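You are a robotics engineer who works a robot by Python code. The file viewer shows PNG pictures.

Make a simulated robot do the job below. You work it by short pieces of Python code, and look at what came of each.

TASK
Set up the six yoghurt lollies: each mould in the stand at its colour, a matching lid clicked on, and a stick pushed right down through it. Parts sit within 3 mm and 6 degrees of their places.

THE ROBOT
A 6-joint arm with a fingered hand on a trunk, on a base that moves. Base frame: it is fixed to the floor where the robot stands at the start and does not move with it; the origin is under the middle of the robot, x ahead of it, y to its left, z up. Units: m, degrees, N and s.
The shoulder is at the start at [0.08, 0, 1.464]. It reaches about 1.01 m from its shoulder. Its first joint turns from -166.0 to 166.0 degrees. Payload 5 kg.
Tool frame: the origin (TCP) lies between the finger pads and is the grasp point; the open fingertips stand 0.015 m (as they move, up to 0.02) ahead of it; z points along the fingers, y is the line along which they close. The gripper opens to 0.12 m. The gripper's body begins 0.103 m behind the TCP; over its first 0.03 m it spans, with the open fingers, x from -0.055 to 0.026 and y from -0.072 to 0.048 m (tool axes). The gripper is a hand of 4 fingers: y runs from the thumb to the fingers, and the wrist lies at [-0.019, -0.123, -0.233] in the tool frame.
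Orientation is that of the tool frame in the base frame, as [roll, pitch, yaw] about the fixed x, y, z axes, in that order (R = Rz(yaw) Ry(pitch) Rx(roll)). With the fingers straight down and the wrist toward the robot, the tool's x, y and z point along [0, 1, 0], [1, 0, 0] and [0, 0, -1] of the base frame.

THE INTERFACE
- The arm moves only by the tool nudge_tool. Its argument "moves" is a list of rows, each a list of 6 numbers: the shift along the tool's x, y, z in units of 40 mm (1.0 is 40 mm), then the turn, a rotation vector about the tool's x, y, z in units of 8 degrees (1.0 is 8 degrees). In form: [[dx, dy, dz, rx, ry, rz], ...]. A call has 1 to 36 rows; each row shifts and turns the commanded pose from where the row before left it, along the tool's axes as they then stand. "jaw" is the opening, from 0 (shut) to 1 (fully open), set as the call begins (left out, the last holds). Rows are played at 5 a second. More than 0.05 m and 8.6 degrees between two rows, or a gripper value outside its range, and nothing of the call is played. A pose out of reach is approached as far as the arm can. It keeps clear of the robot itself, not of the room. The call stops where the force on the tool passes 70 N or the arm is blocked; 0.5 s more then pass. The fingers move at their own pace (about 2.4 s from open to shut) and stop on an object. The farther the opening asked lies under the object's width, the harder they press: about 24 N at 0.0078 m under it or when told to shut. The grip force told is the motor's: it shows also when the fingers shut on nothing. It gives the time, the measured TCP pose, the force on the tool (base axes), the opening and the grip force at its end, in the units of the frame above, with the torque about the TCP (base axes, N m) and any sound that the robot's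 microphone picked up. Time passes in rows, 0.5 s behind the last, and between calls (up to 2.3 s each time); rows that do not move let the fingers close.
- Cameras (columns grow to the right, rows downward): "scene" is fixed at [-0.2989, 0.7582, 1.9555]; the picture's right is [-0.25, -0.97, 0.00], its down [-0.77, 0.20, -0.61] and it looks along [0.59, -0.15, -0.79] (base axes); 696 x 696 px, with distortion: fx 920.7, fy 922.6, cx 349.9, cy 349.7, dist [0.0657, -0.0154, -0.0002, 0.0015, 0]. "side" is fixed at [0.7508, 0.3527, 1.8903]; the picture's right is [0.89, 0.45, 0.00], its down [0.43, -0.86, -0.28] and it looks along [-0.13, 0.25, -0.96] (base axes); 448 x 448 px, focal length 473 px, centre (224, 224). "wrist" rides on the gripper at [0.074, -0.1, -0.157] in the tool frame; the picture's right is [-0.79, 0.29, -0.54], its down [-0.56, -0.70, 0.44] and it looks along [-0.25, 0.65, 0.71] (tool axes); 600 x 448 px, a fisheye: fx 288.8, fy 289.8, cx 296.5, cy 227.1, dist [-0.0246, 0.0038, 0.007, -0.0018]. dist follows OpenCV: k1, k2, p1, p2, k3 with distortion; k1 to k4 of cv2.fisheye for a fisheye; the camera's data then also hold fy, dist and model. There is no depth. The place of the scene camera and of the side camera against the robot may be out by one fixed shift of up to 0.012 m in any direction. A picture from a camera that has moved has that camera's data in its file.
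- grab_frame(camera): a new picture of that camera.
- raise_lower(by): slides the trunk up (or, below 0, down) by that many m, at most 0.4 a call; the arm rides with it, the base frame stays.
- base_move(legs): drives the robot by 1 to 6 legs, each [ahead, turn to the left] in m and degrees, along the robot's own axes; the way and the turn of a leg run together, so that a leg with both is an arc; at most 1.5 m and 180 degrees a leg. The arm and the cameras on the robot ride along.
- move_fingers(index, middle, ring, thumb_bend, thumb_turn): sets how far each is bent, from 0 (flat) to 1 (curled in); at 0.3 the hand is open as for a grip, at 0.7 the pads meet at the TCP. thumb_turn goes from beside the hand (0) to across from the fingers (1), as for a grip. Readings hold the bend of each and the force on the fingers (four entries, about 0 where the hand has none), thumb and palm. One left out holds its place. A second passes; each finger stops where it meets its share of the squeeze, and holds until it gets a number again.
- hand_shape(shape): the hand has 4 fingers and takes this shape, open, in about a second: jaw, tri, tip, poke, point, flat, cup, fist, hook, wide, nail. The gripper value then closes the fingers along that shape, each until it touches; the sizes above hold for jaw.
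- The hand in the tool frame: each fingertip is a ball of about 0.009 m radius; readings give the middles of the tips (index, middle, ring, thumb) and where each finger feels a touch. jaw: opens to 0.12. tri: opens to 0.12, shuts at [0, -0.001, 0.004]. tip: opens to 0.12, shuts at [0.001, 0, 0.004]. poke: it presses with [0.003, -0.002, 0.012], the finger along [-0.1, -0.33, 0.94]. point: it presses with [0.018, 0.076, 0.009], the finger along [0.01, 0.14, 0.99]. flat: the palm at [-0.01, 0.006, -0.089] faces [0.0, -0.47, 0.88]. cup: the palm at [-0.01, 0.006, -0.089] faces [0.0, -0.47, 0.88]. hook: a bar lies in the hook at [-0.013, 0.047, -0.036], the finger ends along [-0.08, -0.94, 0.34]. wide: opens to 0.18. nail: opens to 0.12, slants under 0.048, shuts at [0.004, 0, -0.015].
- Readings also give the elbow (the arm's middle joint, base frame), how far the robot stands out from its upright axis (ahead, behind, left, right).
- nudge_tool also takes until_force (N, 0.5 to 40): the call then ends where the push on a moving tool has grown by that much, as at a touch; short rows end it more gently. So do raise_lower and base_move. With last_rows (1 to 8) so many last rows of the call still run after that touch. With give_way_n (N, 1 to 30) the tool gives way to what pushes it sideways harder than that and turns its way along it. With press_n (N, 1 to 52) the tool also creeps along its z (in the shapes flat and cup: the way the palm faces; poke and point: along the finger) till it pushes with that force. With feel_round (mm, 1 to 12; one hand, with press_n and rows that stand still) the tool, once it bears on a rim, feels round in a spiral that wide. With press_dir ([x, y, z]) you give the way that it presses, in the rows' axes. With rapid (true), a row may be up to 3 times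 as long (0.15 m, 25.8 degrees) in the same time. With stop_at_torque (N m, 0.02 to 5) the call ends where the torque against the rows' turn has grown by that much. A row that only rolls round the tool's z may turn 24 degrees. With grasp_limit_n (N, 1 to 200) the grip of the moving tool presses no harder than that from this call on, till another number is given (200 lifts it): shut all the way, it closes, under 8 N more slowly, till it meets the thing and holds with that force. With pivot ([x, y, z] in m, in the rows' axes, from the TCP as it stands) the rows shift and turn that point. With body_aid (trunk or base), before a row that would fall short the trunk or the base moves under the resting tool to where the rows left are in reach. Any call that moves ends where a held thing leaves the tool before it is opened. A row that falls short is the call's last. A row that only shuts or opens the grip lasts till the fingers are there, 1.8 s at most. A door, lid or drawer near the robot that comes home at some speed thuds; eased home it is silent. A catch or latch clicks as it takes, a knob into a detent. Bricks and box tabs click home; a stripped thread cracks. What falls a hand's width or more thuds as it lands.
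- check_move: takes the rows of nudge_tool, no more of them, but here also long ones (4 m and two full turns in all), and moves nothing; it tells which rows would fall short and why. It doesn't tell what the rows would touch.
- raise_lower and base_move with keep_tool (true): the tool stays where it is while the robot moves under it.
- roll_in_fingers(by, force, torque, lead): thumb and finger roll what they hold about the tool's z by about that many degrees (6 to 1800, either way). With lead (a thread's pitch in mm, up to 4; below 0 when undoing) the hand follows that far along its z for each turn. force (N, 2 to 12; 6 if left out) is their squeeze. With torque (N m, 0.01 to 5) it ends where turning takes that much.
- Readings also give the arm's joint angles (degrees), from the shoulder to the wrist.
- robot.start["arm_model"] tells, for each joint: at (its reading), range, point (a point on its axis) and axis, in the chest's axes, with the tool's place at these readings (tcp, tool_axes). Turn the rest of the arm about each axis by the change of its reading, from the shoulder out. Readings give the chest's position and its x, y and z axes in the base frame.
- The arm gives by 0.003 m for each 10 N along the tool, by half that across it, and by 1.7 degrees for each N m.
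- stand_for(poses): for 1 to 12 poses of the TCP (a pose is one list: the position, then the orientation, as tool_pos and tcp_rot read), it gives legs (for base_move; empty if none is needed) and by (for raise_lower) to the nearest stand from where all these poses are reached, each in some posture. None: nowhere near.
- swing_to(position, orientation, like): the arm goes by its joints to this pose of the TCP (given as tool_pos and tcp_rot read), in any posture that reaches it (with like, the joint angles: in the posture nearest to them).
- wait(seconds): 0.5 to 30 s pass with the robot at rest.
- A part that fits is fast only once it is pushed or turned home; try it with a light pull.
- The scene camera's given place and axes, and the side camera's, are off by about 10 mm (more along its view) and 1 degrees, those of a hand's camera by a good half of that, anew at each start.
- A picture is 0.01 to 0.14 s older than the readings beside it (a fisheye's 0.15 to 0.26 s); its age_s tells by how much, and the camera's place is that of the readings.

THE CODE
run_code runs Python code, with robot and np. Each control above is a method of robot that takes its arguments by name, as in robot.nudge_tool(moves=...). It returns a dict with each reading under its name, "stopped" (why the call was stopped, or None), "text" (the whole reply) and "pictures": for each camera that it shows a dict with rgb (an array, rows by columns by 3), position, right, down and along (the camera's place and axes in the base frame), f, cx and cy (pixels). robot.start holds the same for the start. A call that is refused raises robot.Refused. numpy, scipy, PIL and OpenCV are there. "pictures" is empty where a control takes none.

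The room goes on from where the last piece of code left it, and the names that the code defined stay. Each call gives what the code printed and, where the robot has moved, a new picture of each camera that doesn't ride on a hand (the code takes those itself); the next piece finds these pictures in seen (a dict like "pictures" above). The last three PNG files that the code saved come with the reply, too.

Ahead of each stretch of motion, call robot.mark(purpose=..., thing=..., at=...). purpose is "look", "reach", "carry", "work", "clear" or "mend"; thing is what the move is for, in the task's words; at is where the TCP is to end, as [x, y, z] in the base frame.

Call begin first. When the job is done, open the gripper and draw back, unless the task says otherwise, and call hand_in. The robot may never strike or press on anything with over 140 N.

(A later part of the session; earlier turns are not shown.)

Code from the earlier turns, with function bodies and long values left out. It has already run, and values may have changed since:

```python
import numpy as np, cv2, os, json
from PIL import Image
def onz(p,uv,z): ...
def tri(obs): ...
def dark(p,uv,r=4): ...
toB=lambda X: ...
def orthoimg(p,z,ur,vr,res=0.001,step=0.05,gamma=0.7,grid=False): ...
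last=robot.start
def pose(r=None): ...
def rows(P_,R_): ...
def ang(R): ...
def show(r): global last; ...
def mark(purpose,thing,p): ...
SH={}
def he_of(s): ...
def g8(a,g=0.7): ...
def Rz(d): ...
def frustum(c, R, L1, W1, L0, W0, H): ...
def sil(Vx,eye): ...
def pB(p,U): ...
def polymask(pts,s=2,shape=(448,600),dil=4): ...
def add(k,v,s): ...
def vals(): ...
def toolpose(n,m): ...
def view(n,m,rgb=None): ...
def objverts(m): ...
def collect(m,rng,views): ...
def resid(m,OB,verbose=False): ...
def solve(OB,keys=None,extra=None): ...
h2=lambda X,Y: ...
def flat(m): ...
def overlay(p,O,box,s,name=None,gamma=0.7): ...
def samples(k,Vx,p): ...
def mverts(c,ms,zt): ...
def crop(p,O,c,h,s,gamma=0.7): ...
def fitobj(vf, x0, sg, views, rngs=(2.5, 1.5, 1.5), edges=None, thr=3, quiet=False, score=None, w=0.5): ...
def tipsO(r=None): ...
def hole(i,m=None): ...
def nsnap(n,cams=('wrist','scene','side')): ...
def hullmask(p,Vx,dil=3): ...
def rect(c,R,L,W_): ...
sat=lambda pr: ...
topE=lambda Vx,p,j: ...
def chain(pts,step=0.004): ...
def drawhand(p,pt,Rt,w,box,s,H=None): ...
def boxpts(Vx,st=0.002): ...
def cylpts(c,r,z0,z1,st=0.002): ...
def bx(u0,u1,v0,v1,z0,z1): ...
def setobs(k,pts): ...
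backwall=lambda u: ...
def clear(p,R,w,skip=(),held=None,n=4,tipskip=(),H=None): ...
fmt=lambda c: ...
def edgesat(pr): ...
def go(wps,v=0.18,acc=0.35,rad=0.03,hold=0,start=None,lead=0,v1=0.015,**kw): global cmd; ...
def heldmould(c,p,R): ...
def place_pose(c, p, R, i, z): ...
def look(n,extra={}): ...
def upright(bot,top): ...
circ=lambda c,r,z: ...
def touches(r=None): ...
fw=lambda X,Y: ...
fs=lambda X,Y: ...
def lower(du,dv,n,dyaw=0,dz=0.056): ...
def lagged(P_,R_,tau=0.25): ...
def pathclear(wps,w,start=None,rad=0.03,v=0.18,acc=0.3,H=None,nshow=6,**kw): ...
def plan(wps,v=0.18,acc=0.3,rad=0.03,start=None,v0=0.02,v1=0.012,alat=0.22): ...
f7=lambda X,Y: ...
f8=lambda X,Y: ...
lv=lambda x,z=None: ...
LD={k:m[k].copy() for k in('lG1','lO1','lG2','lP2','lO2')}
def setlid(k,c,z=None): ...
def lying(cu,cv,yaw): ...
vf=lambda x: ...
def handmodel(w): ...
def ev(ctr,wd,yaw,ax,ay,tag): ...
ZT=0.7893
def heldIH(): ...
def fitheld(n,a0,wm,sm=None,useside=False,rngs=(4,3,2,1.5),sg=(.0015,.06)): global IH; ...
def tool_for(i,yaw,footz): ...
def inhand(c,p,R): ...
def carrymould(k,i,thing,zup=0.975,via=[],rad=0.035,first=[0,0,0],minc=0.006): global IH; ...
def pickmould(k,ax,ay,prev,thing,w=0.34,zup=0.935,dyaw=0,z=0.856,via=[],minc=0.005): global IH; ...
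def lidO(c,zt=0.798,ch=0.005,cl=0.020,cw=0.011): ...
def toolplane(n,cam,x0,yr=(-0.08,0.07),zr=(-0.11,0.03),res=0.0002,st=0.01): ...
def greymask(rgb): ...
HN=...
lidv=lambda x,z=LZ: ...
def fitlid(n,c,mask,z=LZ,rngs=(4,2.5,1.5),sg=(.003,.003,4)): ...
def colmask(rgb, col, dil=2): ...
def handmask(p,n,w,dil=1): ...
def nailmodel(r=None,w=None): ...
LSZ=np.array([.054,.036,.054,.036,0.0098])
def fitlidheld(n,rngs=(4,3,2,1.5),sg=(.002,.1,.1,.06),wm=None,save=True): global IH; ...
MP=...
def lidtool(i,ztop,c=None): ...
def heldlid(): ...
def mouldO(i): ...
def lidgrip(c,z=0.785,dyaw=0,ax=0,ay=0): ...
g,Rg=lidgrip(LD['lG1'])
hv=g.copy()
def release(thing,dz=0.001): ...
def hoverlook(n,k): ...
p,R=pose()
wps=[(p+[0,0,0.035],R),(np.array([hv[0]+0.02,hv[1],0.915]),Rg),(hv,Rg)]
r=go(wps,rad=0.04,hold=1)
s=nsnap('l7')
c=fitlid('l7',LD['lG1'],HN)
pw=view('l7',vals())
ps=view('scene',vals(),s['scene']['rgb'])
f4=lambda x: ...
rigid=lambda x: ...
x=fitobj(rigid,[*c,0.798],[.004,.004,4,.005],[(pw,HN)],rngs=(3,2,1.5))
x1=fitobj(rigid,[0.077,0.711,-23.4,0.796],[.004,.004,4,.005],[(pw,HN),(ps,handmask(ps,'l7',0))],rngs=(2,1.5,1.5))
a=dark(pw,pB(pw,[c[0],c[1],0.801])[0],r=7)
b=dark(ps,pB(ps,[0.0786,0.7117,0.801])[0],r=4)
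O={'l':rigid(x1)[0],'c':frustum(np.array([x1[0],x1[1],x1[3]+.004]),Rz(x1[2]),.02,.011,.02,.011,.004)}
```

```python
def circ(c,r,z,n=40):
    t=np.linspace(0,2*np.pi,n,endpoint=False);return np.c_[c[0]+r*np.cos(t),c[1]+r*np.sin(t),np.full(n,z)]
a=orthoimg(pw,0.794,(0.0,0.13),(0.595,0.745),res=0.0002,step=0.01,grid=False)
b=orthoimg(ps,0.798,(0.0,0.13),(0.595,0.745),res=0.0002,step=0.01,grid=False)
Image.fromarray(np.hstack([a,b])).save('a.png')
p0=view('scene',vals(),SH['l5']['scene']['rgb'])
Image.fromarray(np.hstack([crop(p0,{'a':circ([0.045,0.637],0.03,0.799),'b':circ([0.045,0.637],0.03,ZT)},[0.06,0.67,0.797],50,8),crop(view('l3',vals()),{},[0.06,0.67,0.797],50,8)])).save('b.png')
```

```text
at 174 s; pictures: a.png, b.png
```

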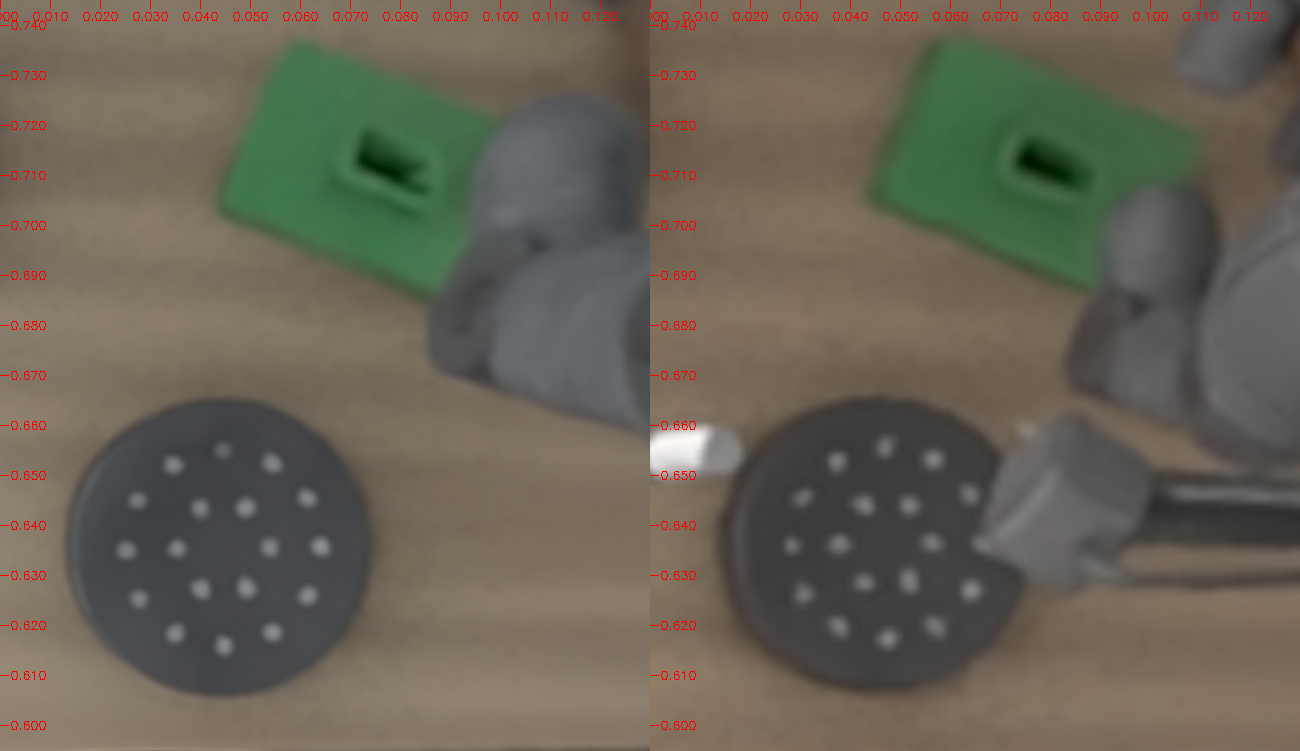

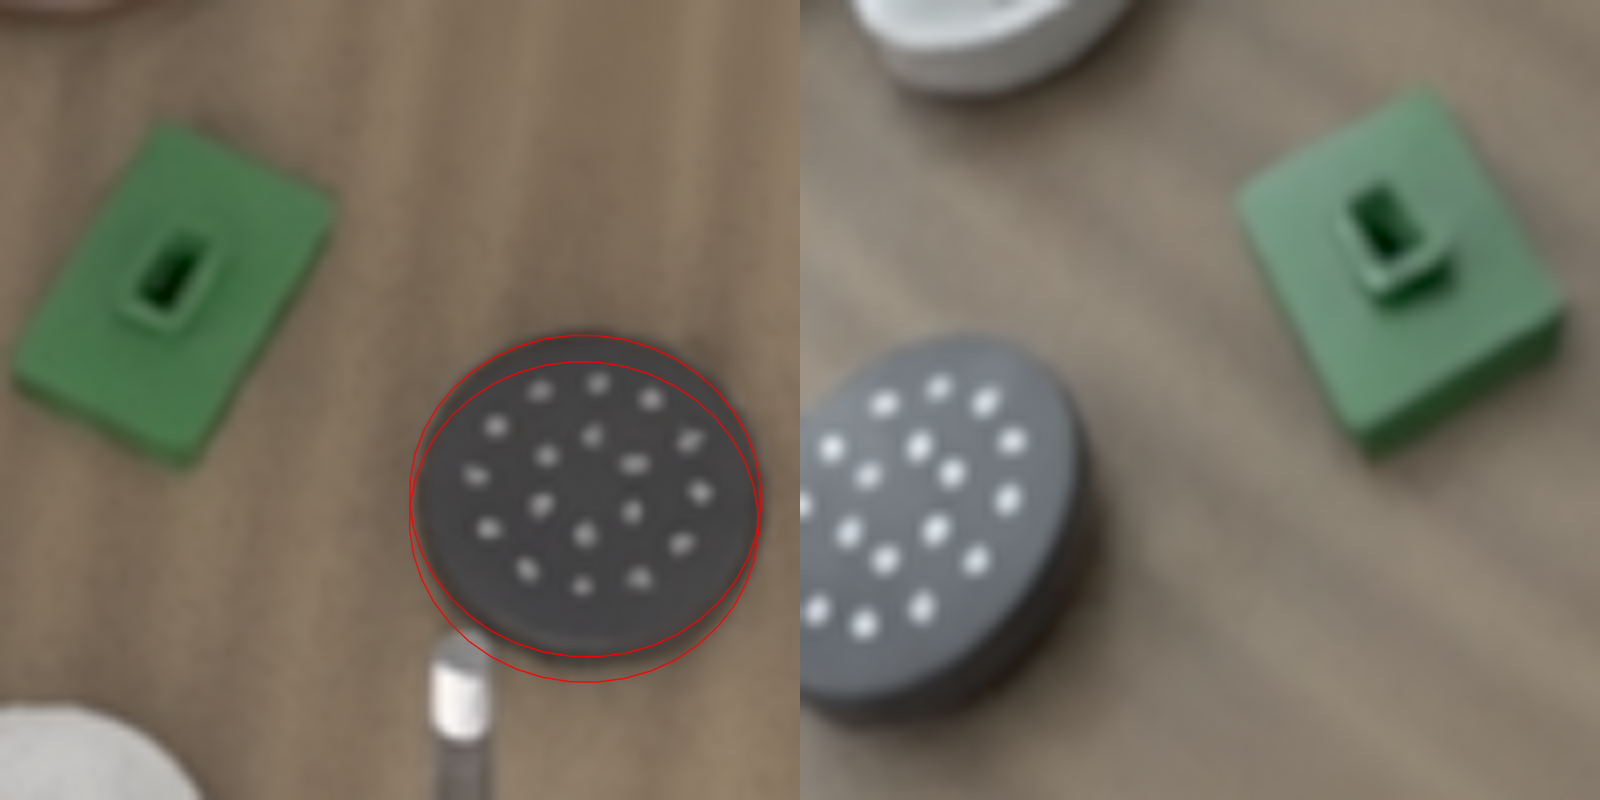

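```python
LD['lG1']=np.array([0.0774,0.7115,-23.3])
g,Rg=lidgrip(LD['lG1'],0.783)
mid=g.copy();mid[2]=0.815
r=go([(mid,Rg),(g,Rg)],v=0.022,rad=0.01,until_force=2);print(r['fingertips'][0],r['fingertips'][3],r['touch'])
s=nsnap('l8');pw=view('l8',vals());ps=view('scene',vals(),s['scene']['rgb']);c=LD['lG1']
O=lidO(c);O.update(tipsO())
Image.fromarray(np.hstack([crop(pw,O,[c[0],c[1],0.798],60,6),crop(ps,O,[c[0],c[1],0.798],36,10)])).save('a.png')
```

```text
t 176.8 p [0.0798 0.7116 0.7925] yaw,zu,zv [66.7 -0.4  0.1] F [ 0.2 -0.2  1.1] w 0.018 gf 0.0 ff [0.5, 0.1, 0.1, 0.0, 0.0, 0.0] stop stopped in row 12: the force on the tool changed by as much as was asked; the commanded pose now lies on the row's line, as far along as the tool got
   | touch: [[0.009, 0.0131, -0.0048], -, -, -]
   | joints allow a turn about the tool's z of: [90.0, -190.0]
   | stopped in row 12: the force on the tool changed by as much as was asked; the commanded pose now lies on the row's line, as far along as the tool got
   rows 13 err mm [-1.5  0.2  9.5] deg [ 0.1  0.4 -0. ] q [-95.1, 16.1, 0.0, 86.7, -33.9, -87.4, 65.3]
[0.0039, 0.0172, -0.015] [0.0026, -0.0192, -0.0161] [[0.009, 0.0131, -0.0048], None, None, None]
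at 177 s; pictures: scene, side, a.png
```

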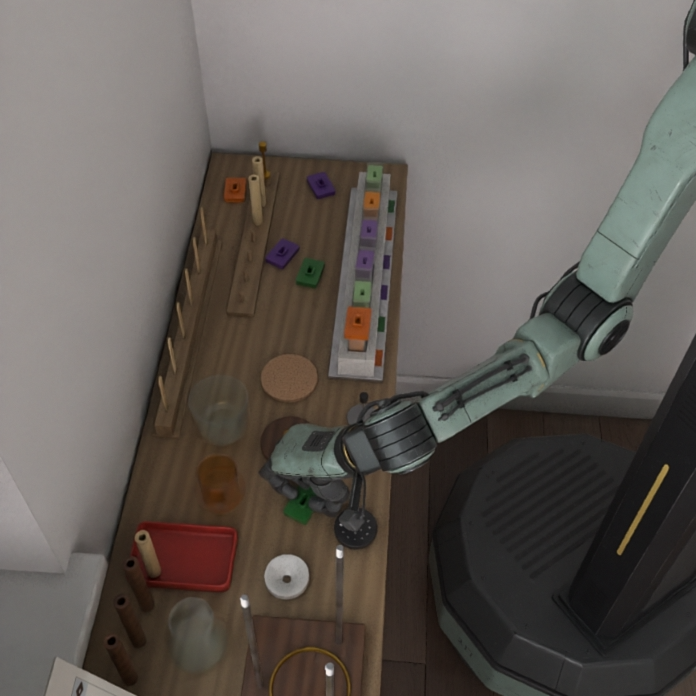

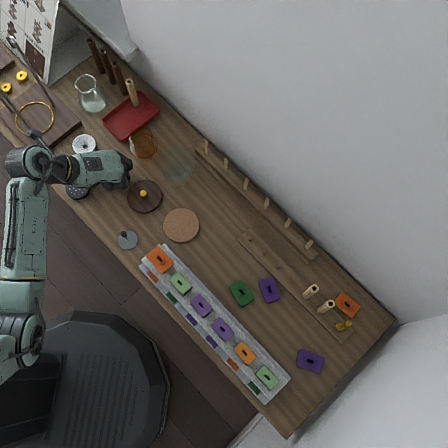

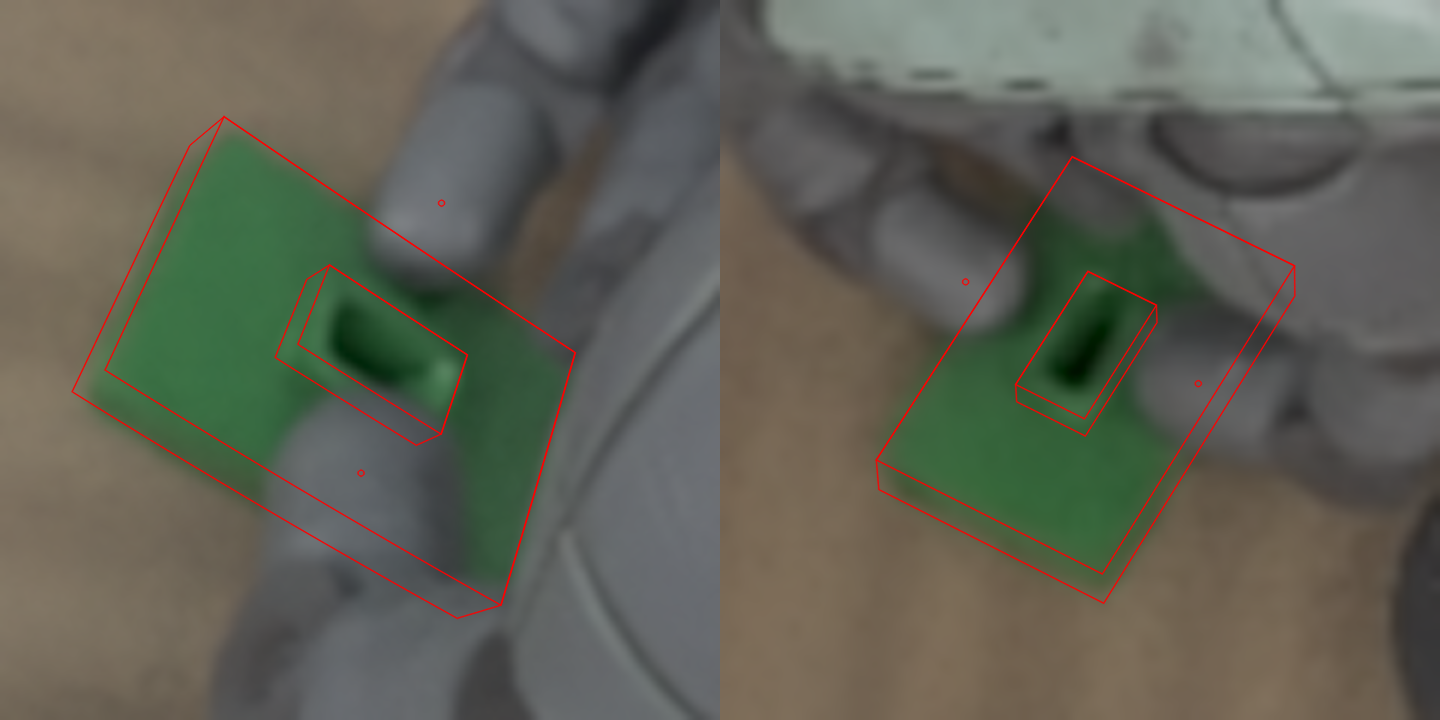

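```python
IH0=(np.array([0.0035,-0.003,-0.004]),np.diag([-1.,1,-1]))
def pinch():
    show(robot.nudge_tool(moves=[[0]*6]*2,press_n=3))
    r=show(robot.nudge_tool(moves=[[0]*6]*4,jaw=0,grasp_limit_n=5,press_n=3));print(r['fingertips'][0],r['fingertips'][3]);return r
r=pinch()
IH=IH0
p,R=pose();pt,Rt=lidtool(1,0.897)
wps=[(p+[0,0,0.03],R),(np.array([p[0]+0.015,p[1],0.90]),R),(np.array([pt[0]-0.12,pt[1]+0.03,0.925]),Rt),(np.array([pt[0],pt[1],0.922]),Rt),(pt,Rt)]
pathclear(wps,0.007,H=nailmodel(r),held=heldlid(),rad=0.04,skip=('lG1','disc'),v=0.15)
nsnap('l9');fitlidheld('l9')
```

```text
t 177.8 p [0.0797 0.7117 0.7921] yaw,zu,zv [66.7 -0.4  0.1] F [0.5 0.8 3.1] w 0.0191 gf 0.1 ff [2.8, 0.1, 0.0, 0.0, 0.0, 0.0] stop None
   | mean force: [-0.16, -0.25, 1.5]
   | touch: [[0.0086, 0.0131, -0.0056], -, -, -]
   | joints allow a turn about the tool's z of: [90.0, -190.0]
t 179.5 p [0.0803 0.7109 0.7933] yaw,zu,zv [66.7 -0.4  0.1] F [-0.4 -0.6  4.1] w 0.0076 gf 5.6 ff [4.6, 0.0, 0.0, 0.0, 5.8, 0.0] stop None
   | mean force: [-0.37, -0.22, 3.11]
   | touch: [[0.0025, 0.0054, -0.0086], -, -, [0.0025, -0.0099, -0.0097]]
   | joints allow a turn about the tool's z of: [90.0, -190.0]
[0.0059, 0.0111, -0.0141] [0.0024, -0.017, -0.0159]
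rows 19 path clearance: held/mG1 9 thumb/table 10 held/lO1 17 held/mP2 19 held/mO1 22 index/amber 27
  fit [-0.0019  0.      0.0003 -0.0082 -0.0425 -0.0215] sd [0.0003 0.0004 0.0008 0.026  0.0221 0.0113] n 64 med 0.26
top centre [0.0781 0.7086 0.7969] normal [-0.036  0.007  0.999] yaw -22.0 in tool [ 0.0016 -0.003  -0.0037] [-0.5 -2.4 -1.2]
at 179 s; pictures: scene, side, a.png
```

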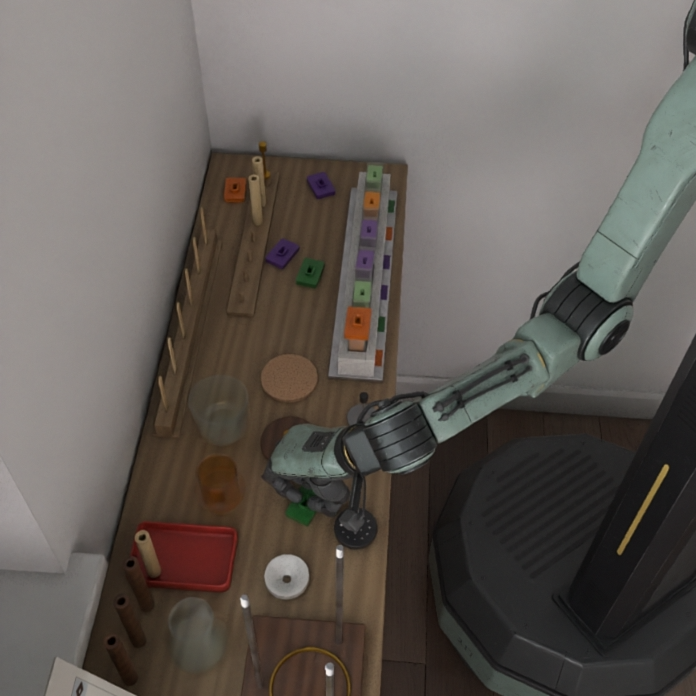

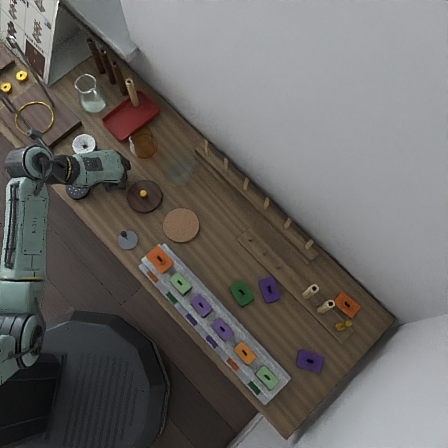

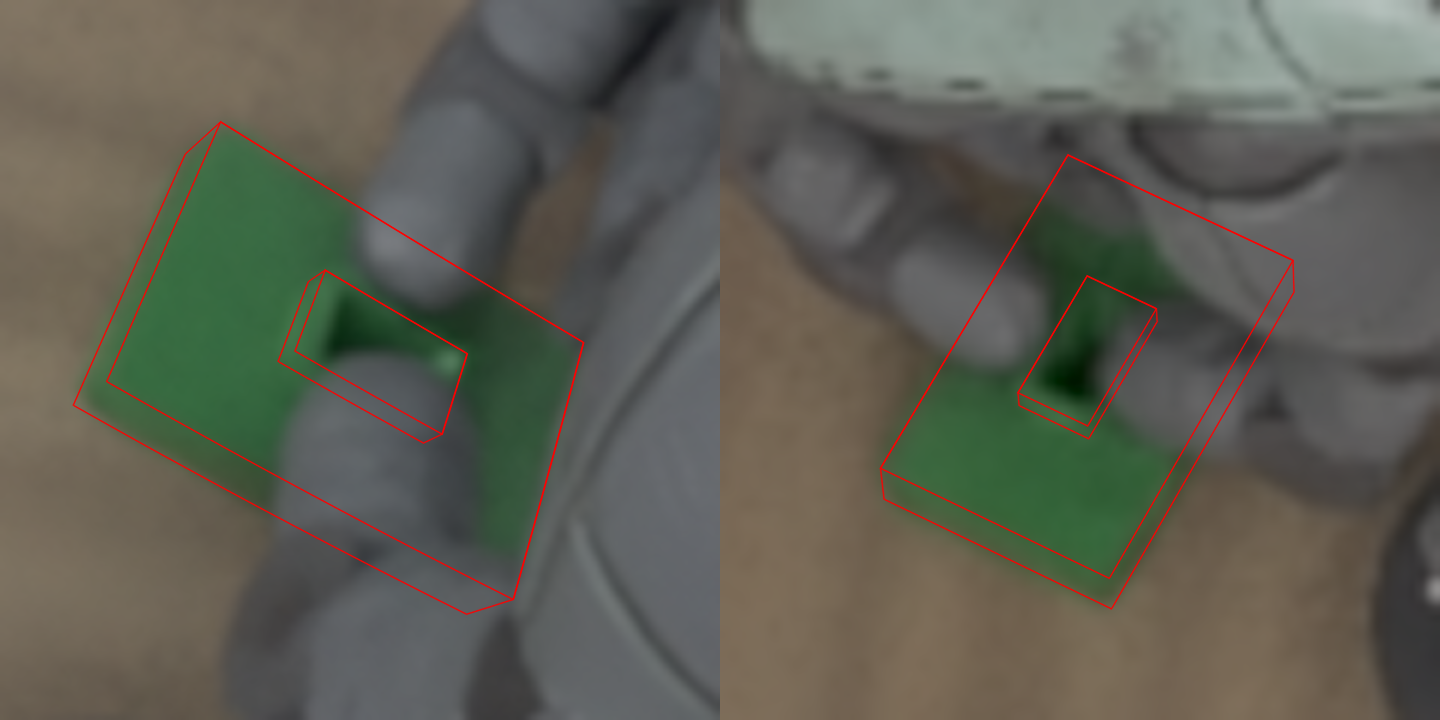

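```python
def carry(wps,pre=(0.004,0.006),v=0.15,acc=0.25,rad=0.04,hold=1,**kw):
    global cmd
    p,R=pose();Pp=[p]+[p+[0,0,z] for z in np.cumsum(pre)]
    P_,R_=plan(wps,v,acc,rad,(Pp[-1],R),v0=0.035,v1=0.015)
    P_=np.vstack([Pp[:-1],P_]);R_=np.concatenate([[R]*len(pre),R_]);m_=rows(P_,R_)+[[0]*6]*hold;assert len(m_)<=36,len(m_)
    r=show(robot.nudge_tool(moves=m_,**kw));p,R=pose();cmd=(P_[-1],R_[-1])
    print('   rows',len(m_),'err mm',((p-P_[-1])*1000).round(1),'q',r['joint angles']);return r
IH=(IH[0],IH0[1])
p,R=pose();pt,Rt=lidtool(1,0.899)
wps=[(p+[0,0,0.04],R),(np.array([p[0]+0.015,p[1],0.905]),R),(np.array([pt[0]-0.12,pt[1]+0.03,0.925]),Rt),(np.array([pt[0],pt[1],0.924]),Rt),(pt,Rt)]
if pathclear(wps,0.007,H=nailmodel(last),held=heldlid(),rad=0.04,skip=('lG1','disc'),v=0.15)>0.005:
    mark('carry','green lid',lidtool(1,0.882)[0]);r=carry(wps)
    nsnap('l10');fitlidheld('l10');print(r['fingertips'][0],r['fingertips'][3])
```

```text
rows 19 path clearance: thumb/table 10 held/mG1 11 held/lO1 18 held/mP2 21 held/mO1 23 index/amber 27
t 183.9 p [0.4098 0.6592 0.8938] yaw,zu,zv [89.8  0.3  0.1] F [-0.5 -0.8  0.3] w 0.0071 gf 4.5 ff [3.7, 0.0, 0.1, 0.1, 3.6, 0.1] stop None
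   | touch: [[0.0019, 0.0038, -0.0083], -, -, [0.0005, -0.0098, -0.009]]
   | joints allow a turn about the tool's z of: [70.0, -70.0]
   rows 21 err mm [-0.3 -0.8 -1.5] q [-44.3, -6.1, 0.0, 131.7, 3.1, -88.6, -4.8]
  fit [-0.001   0.0005  0.0005  0.0267 -0.0722 -0.0472] sd [0.0002 0.0002 0.0004 0.0164 0.014  0.0083] n 65 med 0.23
top centre [0.4089 0.6569 0.8973] normal [-0.078  0.024  0.997] yaw 2.6 in tool [ 0.0006 -0.0024 -0.0031] [ 1.5 -4.1 -2.7]
[0.0059, 0.0111, -0.0141] [0.0024, -0.017, -0.0159]
at 184 s; pictures: scene, side, a.png
```

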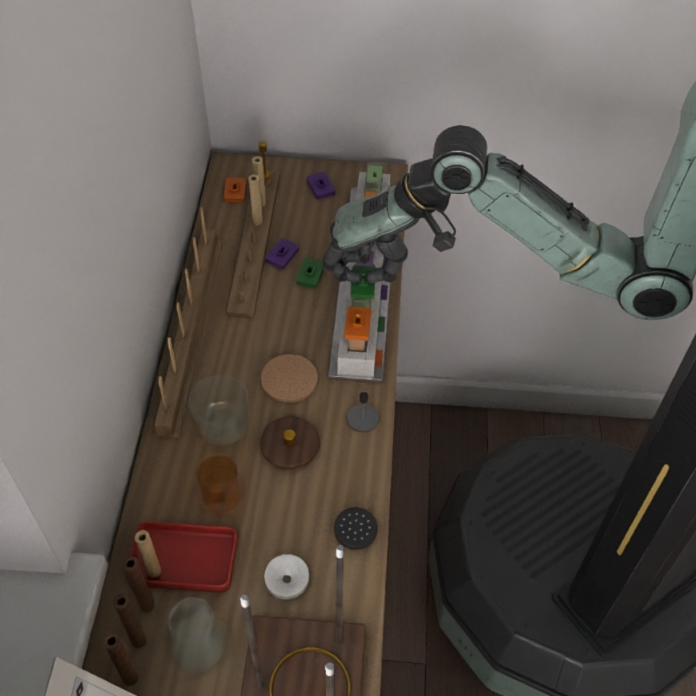

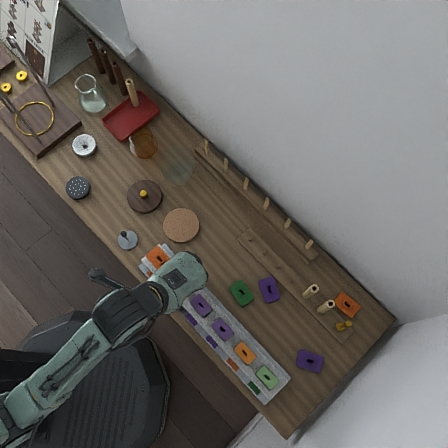

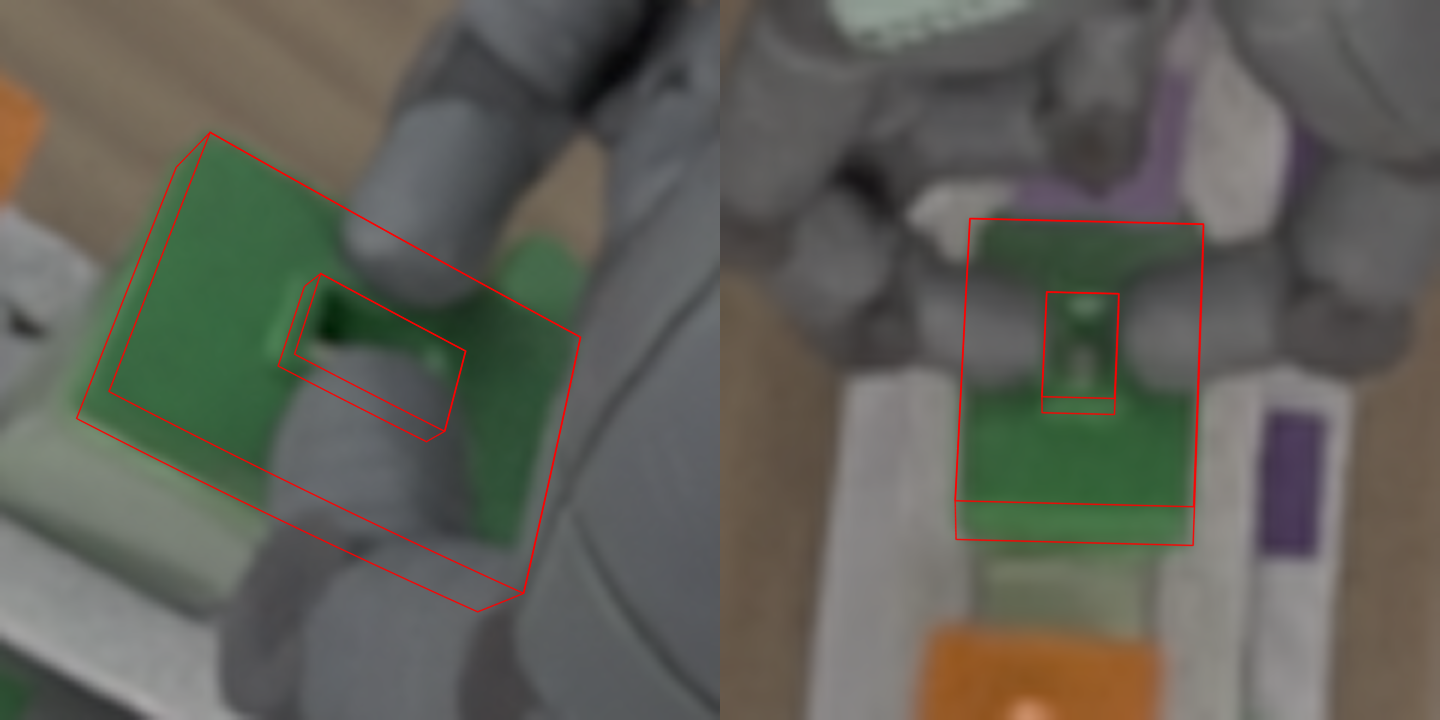

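```python
def lidset(i,n):
    p1,R1=lidtool(i,0.892);r=go([(p1,R1),(p1-[0,0,0.016],R1)],v=0.02,rad=0.002,until_force=2)
    nsnap(n);fitlidheld(n);return r
r=lidset(1,'l11')
```

```text
t 186.6 p [0.4099 0.6601 0.8763] yaw,zu,zv [87.5 -4.2  1.6] F [-0.2 -0.3 -0.4] w 0.0071 gf 4.8 ff [3.9, 0.0, 0.1, 0.1, 4.0, 0.1] stop stopped in row 10: the force on the tool changed by as much as was asked; the commanded pose now lies on the row's line, as far along as the tool got
   | touch: [[0.0018, 0.0033, -0.0083], -, -, [-0.0006, -0.0104, -0.0073]]
   | joints allow a turn about the tool's z of: [70.0, -80.0]
   | heard: snap
   | stopped in row 10: the force on the tool changed by as much as was asked; the commanded pose now lies on the row's line, as far along as the tool got
   rows 10 err mm [0.8 0.6 3.4] deg [ 0.06  0.14 -0.25] q [-41.5, -8.3, 0.0, 129.7, 7.3, -83.5, -3.1]
  fit [ 0.0014 -0.0004 -0.0007  0.0263 -0.0058  0.0226] sd [0.0002 0.0002 0.0003 0.0147 0.0115 0.0078] n 67 med 0.2
top centre [0.4078 0.6567 0.8809] normal [-0.001  0.028  1.   ] yaw -0.9 in tool [ 0.002  -0.0029 -0.0038] [ 3.1 -4.4 -1.5]
at 187 s; pictures: scene, side, a.png
```

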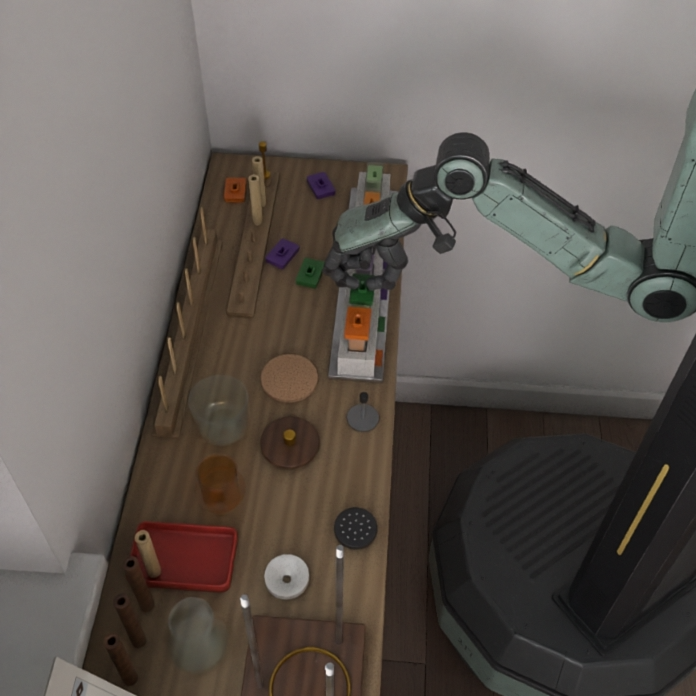

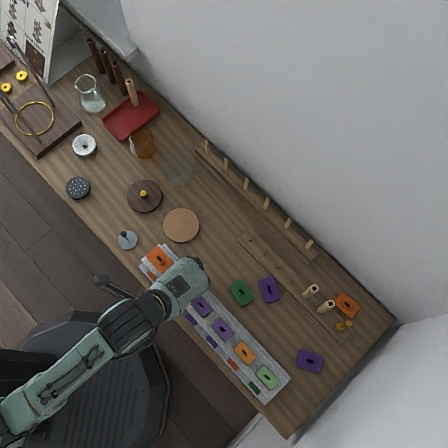

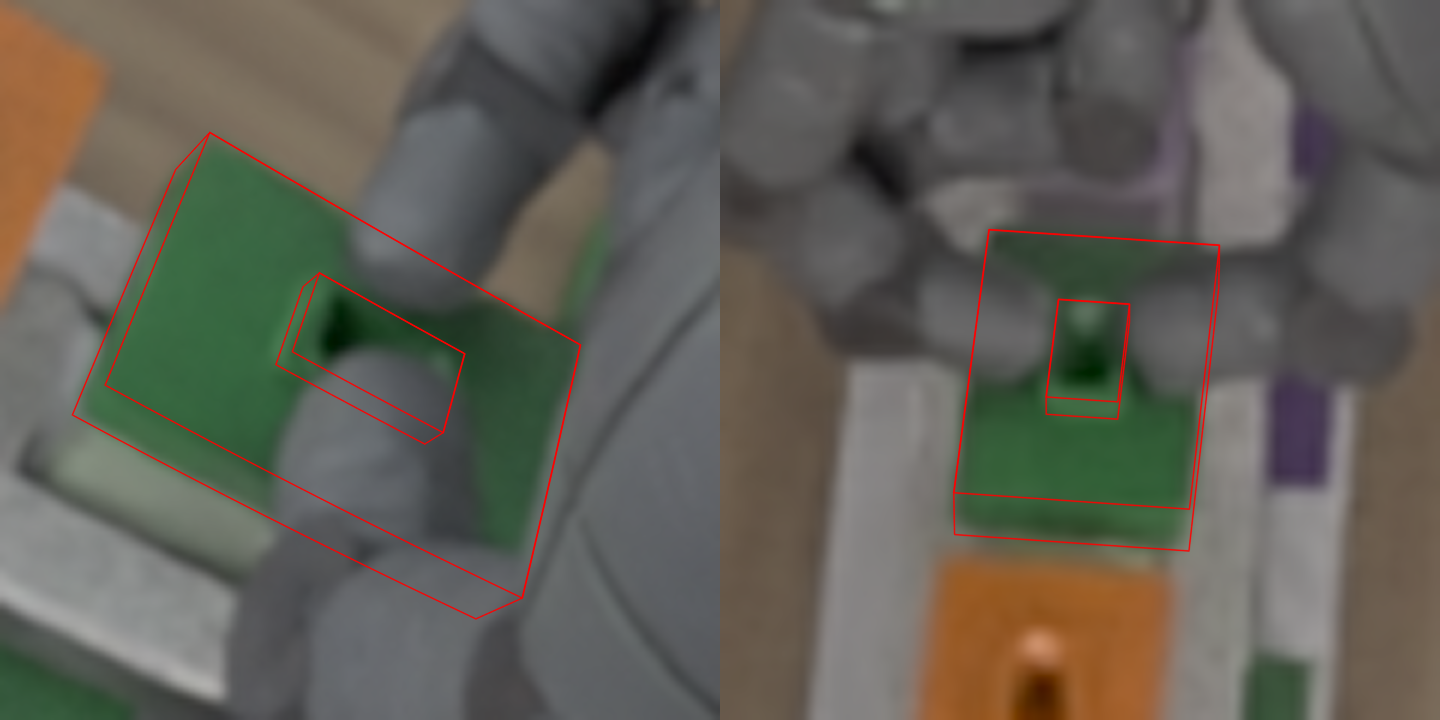

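```python
def presspull(thing):
    p0,R=pose();mark('work',thing,p0)
    dn=[float(a) for a in R.T@[0,0,-1.]]
    show(robot.nudge_tool(moves=[[0]*6]*4,press_n=7,press_dir=dn))
    p,R=pose();up=R.T@np.array([0,0,1.])*0.003/0.04
    return show(robot.nudge_tool(moves=[list(map(float,np.r_[up,0,0,0]))]*2+[[0]*6]*4))
r=presspull('green lid')
s=nsnap('l12');c1,_=fitlidheld('l12');setlid('lG1',MP[1],0.882)
```

```text
t 187.6 p [0.4084 0.6611 0.877 ] yaw,zu,zv [87.6 -4.3  1.7] F [0.4 0.1 6.9] w 0.0081 gf 5.3 ff [6.3, 0.1, 0.1, 0.0, 7.3, 0.1] stop None
   | mean force: [0.19, 0.38, 5.02]
   | touch: [[0.0013, 0.0055, -0.0088], -, -, [0.0007, -0.0093, -0.0093]]
   | joints allow a turn about the tool's z of: [70.0, -80.0]
t 188.8 p [0.4097 0.66   0.8785] yaw,zu,zv [87.5 -4.2  1.6] F [-0.5  0.8 -1.6] w 0.0066 gf 4.9 ff [3.4, 0.1, 0.0, 0.0, 3.8, 0.1] stop None
   | mean force: [-0.19, -0.1, -0.71]
   | touch: [[0.0, 0.0033, -0.0071], -, -, [-0.0005, -0.0093, -0.0066]]
   | joints allow a turn about the tool's z of: [70.0, -80.0]
  fit [-0.0001  0.0001  0.0011 -0.0299  0.0116 -0.0146] sd [0.0002 0.0002 0.0003 0.0152 0.0118 0.0079] n 70 med 0.19
top centre [0.408  0.6563 0.8822] normal [ 0.008 -0.003  1.   ] yaw -0.1 in tool [ 0.0019 -0.0028 -0.0028] [ 1.3 -3.8 -2.2]
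at 189 s; pictures: scene, side, a.png
```

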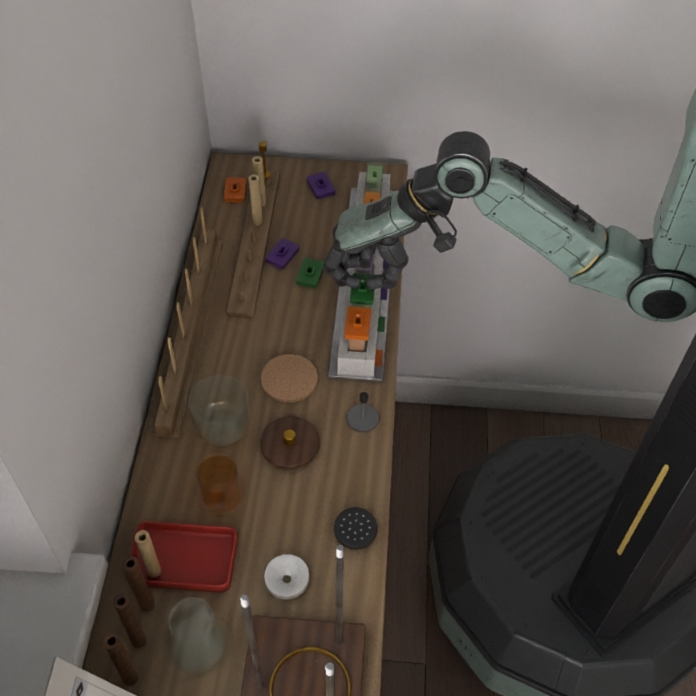

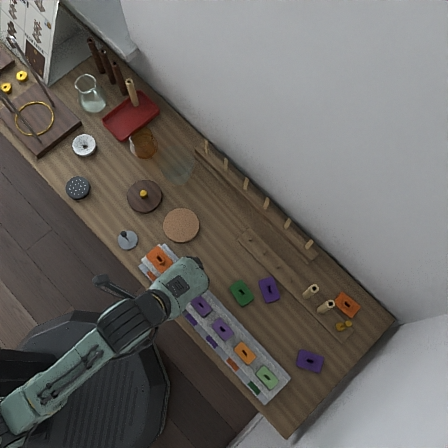

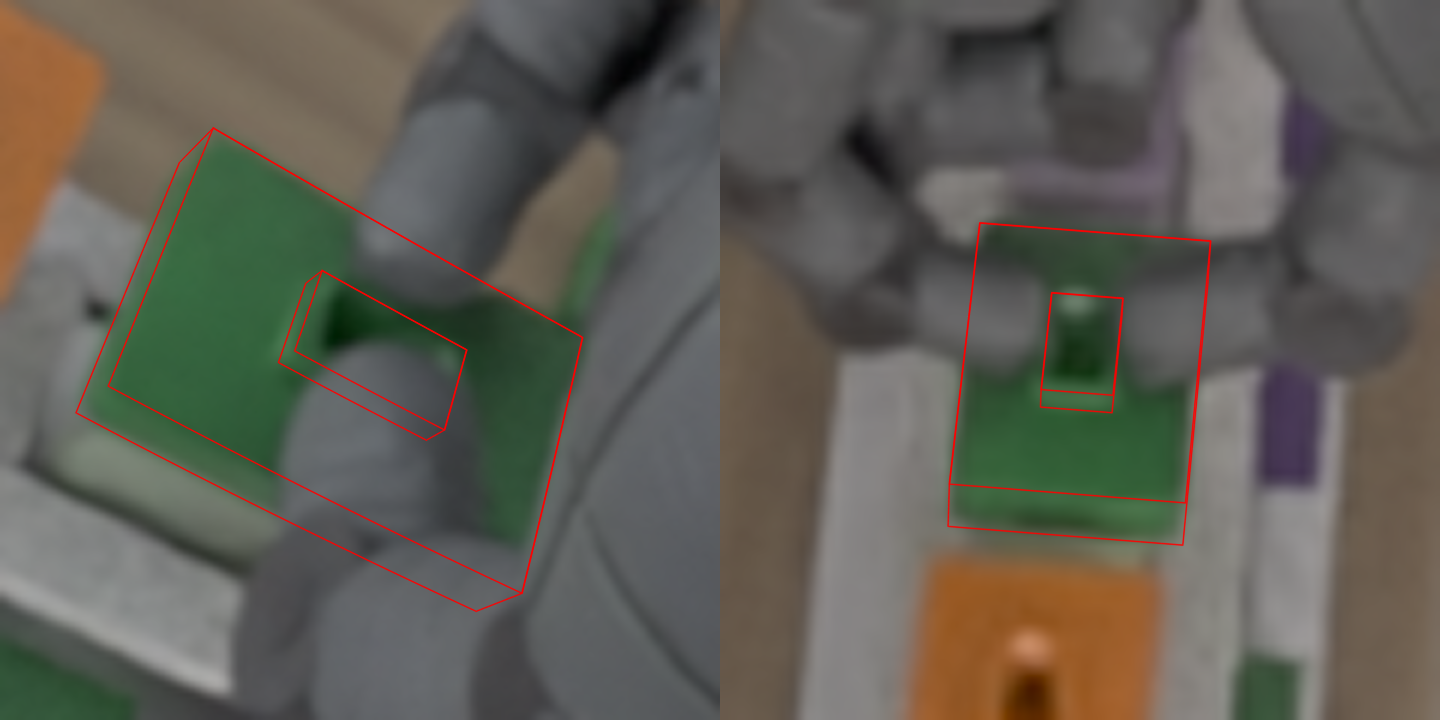

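```python
m=vals()
ps=view('scene',m,SH['l12']['scene']['rgb']);pd=view('side',m,SH['l12']['side']['rgb'])
for k in ['lP1','lG2','lP2','lO2']:
    print(k,LD[k].round(4));x=fitobj(rigid,[*LD[k],0.7985],[.003,.003,4,.0002],[(ps,None),(pd,None)],rngs=(2,1.5,1.5))
a=orthoimg(pd,0.80,(0.40,0.82),(0.72,0.98),res=0.0003,step=0.02)
Image.fromarray(a).save('a.png')
Image.fromarray(crop(ps,{},[0.62,0.85,0.81],85,8)).save('b.png')
Image.fromarray(crop(view('n1',m),{},[0.6,0.85,0.81],150,4)).save('c.png')
for n in SH:
    if 'pose' in SH[n]: print(n,SH[n]['pose'][0].round(3),ang(SH[n]['pose'][1]),end=' | ')
```

```text
lP1 [  0.5491   0.8041 -24.9469]
  fit [  0.5478   0.8028 -24.4302   0.7985] sd [0.0002 0.0002 0.7704 0.0002] n 67 med 0.18
lG2 [  0.509    0.7507 -10.0419]
  fit [  0.5086   0.7511 -10.4525   0.7984] sd [0.0002 0.0002 0.7879 0.0002] n 68 med 0.26
lP2 [ 0.7242  0.7554 27.7717]
  fit [ 0.7238  0.7548 27.2785  0.7985] sd [0.0003 0.0002 0.7902 0.0002] n 64 med 0.25
lO2 [0.6967 0.9084 5.6783]
  fit [0.696  0.9088 5.3127 0.7983] sd [0.0003 0.0002 0.8074 0.0002] n 64 med 0.32
start [-0.131  0.58   0.995] [19.8  0.1  0. ] | pre [-0.01   0.496  1.01 ] [70.9 -0.3  0.1] | base [0.156 0.656 1.01 ] [90.9 -0.1 -0.3] | low [0.156 0.655 0.916] [90.9 -0.1 -0.2] | g1 [0.16  0.666 0.857] [91.8 -0.   0.1] | g1c [0.16  0.666 0.857] [91.8 -0.   0.1] | h1 [0.339 0.66  0.919] [90.3 -0.3  0.2] | d1 [0.34  0.659 0.865] [89.   0.2 -0.4] | a2 [0.757 0.917 0.902] [-8.9  3.8 26. ] | g2 [0.759 0.918 0.857] [-9.7  4.1 25.3] | h2 [0.614 0.659 0.915] [ 90.1 -25.9  -0.2] | d2 [0.613 0.66  0.865] [ 90.  -25.7  -0.1] | gmG2 [0.365 0.855 0.856] [96.2  0.2  0. ] | hmG2 [0.68  0.659 0.915] [89.4  0.2 -0.1] | hmG2b [0.684 0.661 0.913] [89.4 -7.8 -0. ] | dmG2 [0.683 0.662 0.861] [89.4 -7.7 -0. ] | gmP2 [0.273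 0.859 0.859] [140.4   1.    4.5] | hmP2 [0.544 0.66  0.918] [89.4  4.   1.9] | dmP2 [0.544 0.661 0.89 ] [89.4  4.   1.9] | drop [0.544 0.661 0.89 ] [89.4  4.   1.9] | drop2 [0.544 0.661 0.89 ] [89.4  4.   1.9] | t1 [0.661 0.811 0.837] [23.9  3.  14.7] | t2 [0.631 0.765 0.815] [ 2.4  6.2 12.4] | t3 [0.662 0.812 0.838] [21.9 -2.3 20.9] | t4 [0.66  0.81  0.812] [21.9 -2.3 20.8] | t5 [0.63  0.764 0.808] [ 1.   2.6 19.8] | t6 [0.65  0.77  0.859] [ 91.7 -13.7   0.2] | t7 [0.653 0.773 0.806] [ 92.3 -14.3  -1.1] | t8 [0.599 0.764 0.9  ] [100.2  25.    4.4] | t9 [0.474 0.654 0.915] [176.1   1.8  46.2] | t10 [0.474 0.657 0.863] [176.2   1.7  46.1] | amP1 [0.095 0.893 0.914] [101.3  -0.3   2.9] | gmP1 [0.094 0.906 0.859] [100.8  -0.9   2.9] | hmP1 [0.543 0.66  0.918] [89.8 -0.1  3.1] | dmP1 [0.543 0.658 0.867] [89.8 -0.1  3.1] | gmG1 [-0.047  0.645  0.859] [127.9  -6.4  -4.7] | hmG1 [0.408 0.659 0.918] [89.6 -8.   0.1] | dmG1 [0.41  0.659 0.866] [89.7 -7.9  0.1] | n1 [0.406 0.766 0.836] [72.   0.2  0. ] | n2 [0.412 0.766 0.794] [71.1  0.3 -0.1] | n3 [0.412 0.766 0.793] [71.   0.2  0. ] | n4 [0.412 0.765 0.809] [71.1  0.3 -0.1] | l1 [0.343 0.66  0.894] [86.5 -4.9  3.5] | l2 [0.342 0.661 0.878] [86.4 -9.1 -2.7] | l3 [0.342 0.661 0.878] [86.4 -9.1 -2.7] | l4 [0.343 0.661 0.875] [86.6 -9.1 -2.4] | l5 [0.342 0.66  0.878] [86.5 -9.1 -2.8] | l6 [0.083 0.712 0.836] [67.1  0.1 -0.3] | l7 [0.083 0.712 0.836] [67.1  0.1 -0.3] | l8 [0.08  0.712 0.792] [66.7 -0.4  0.1] | l9 [0.08  0.711 0.793] [66.7 -0.4  0.1] | l10 [0.41  0.659 0.894] [89.8  0.3  0.1] | l11 [0.41  0.66  0.876] [87.5 -4.2  1.6] | l12 [0.41  0.66  0.878] [87.5 -4.2  1.6] |
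at 189 s; pictures: a.png, b.png, c.png
```

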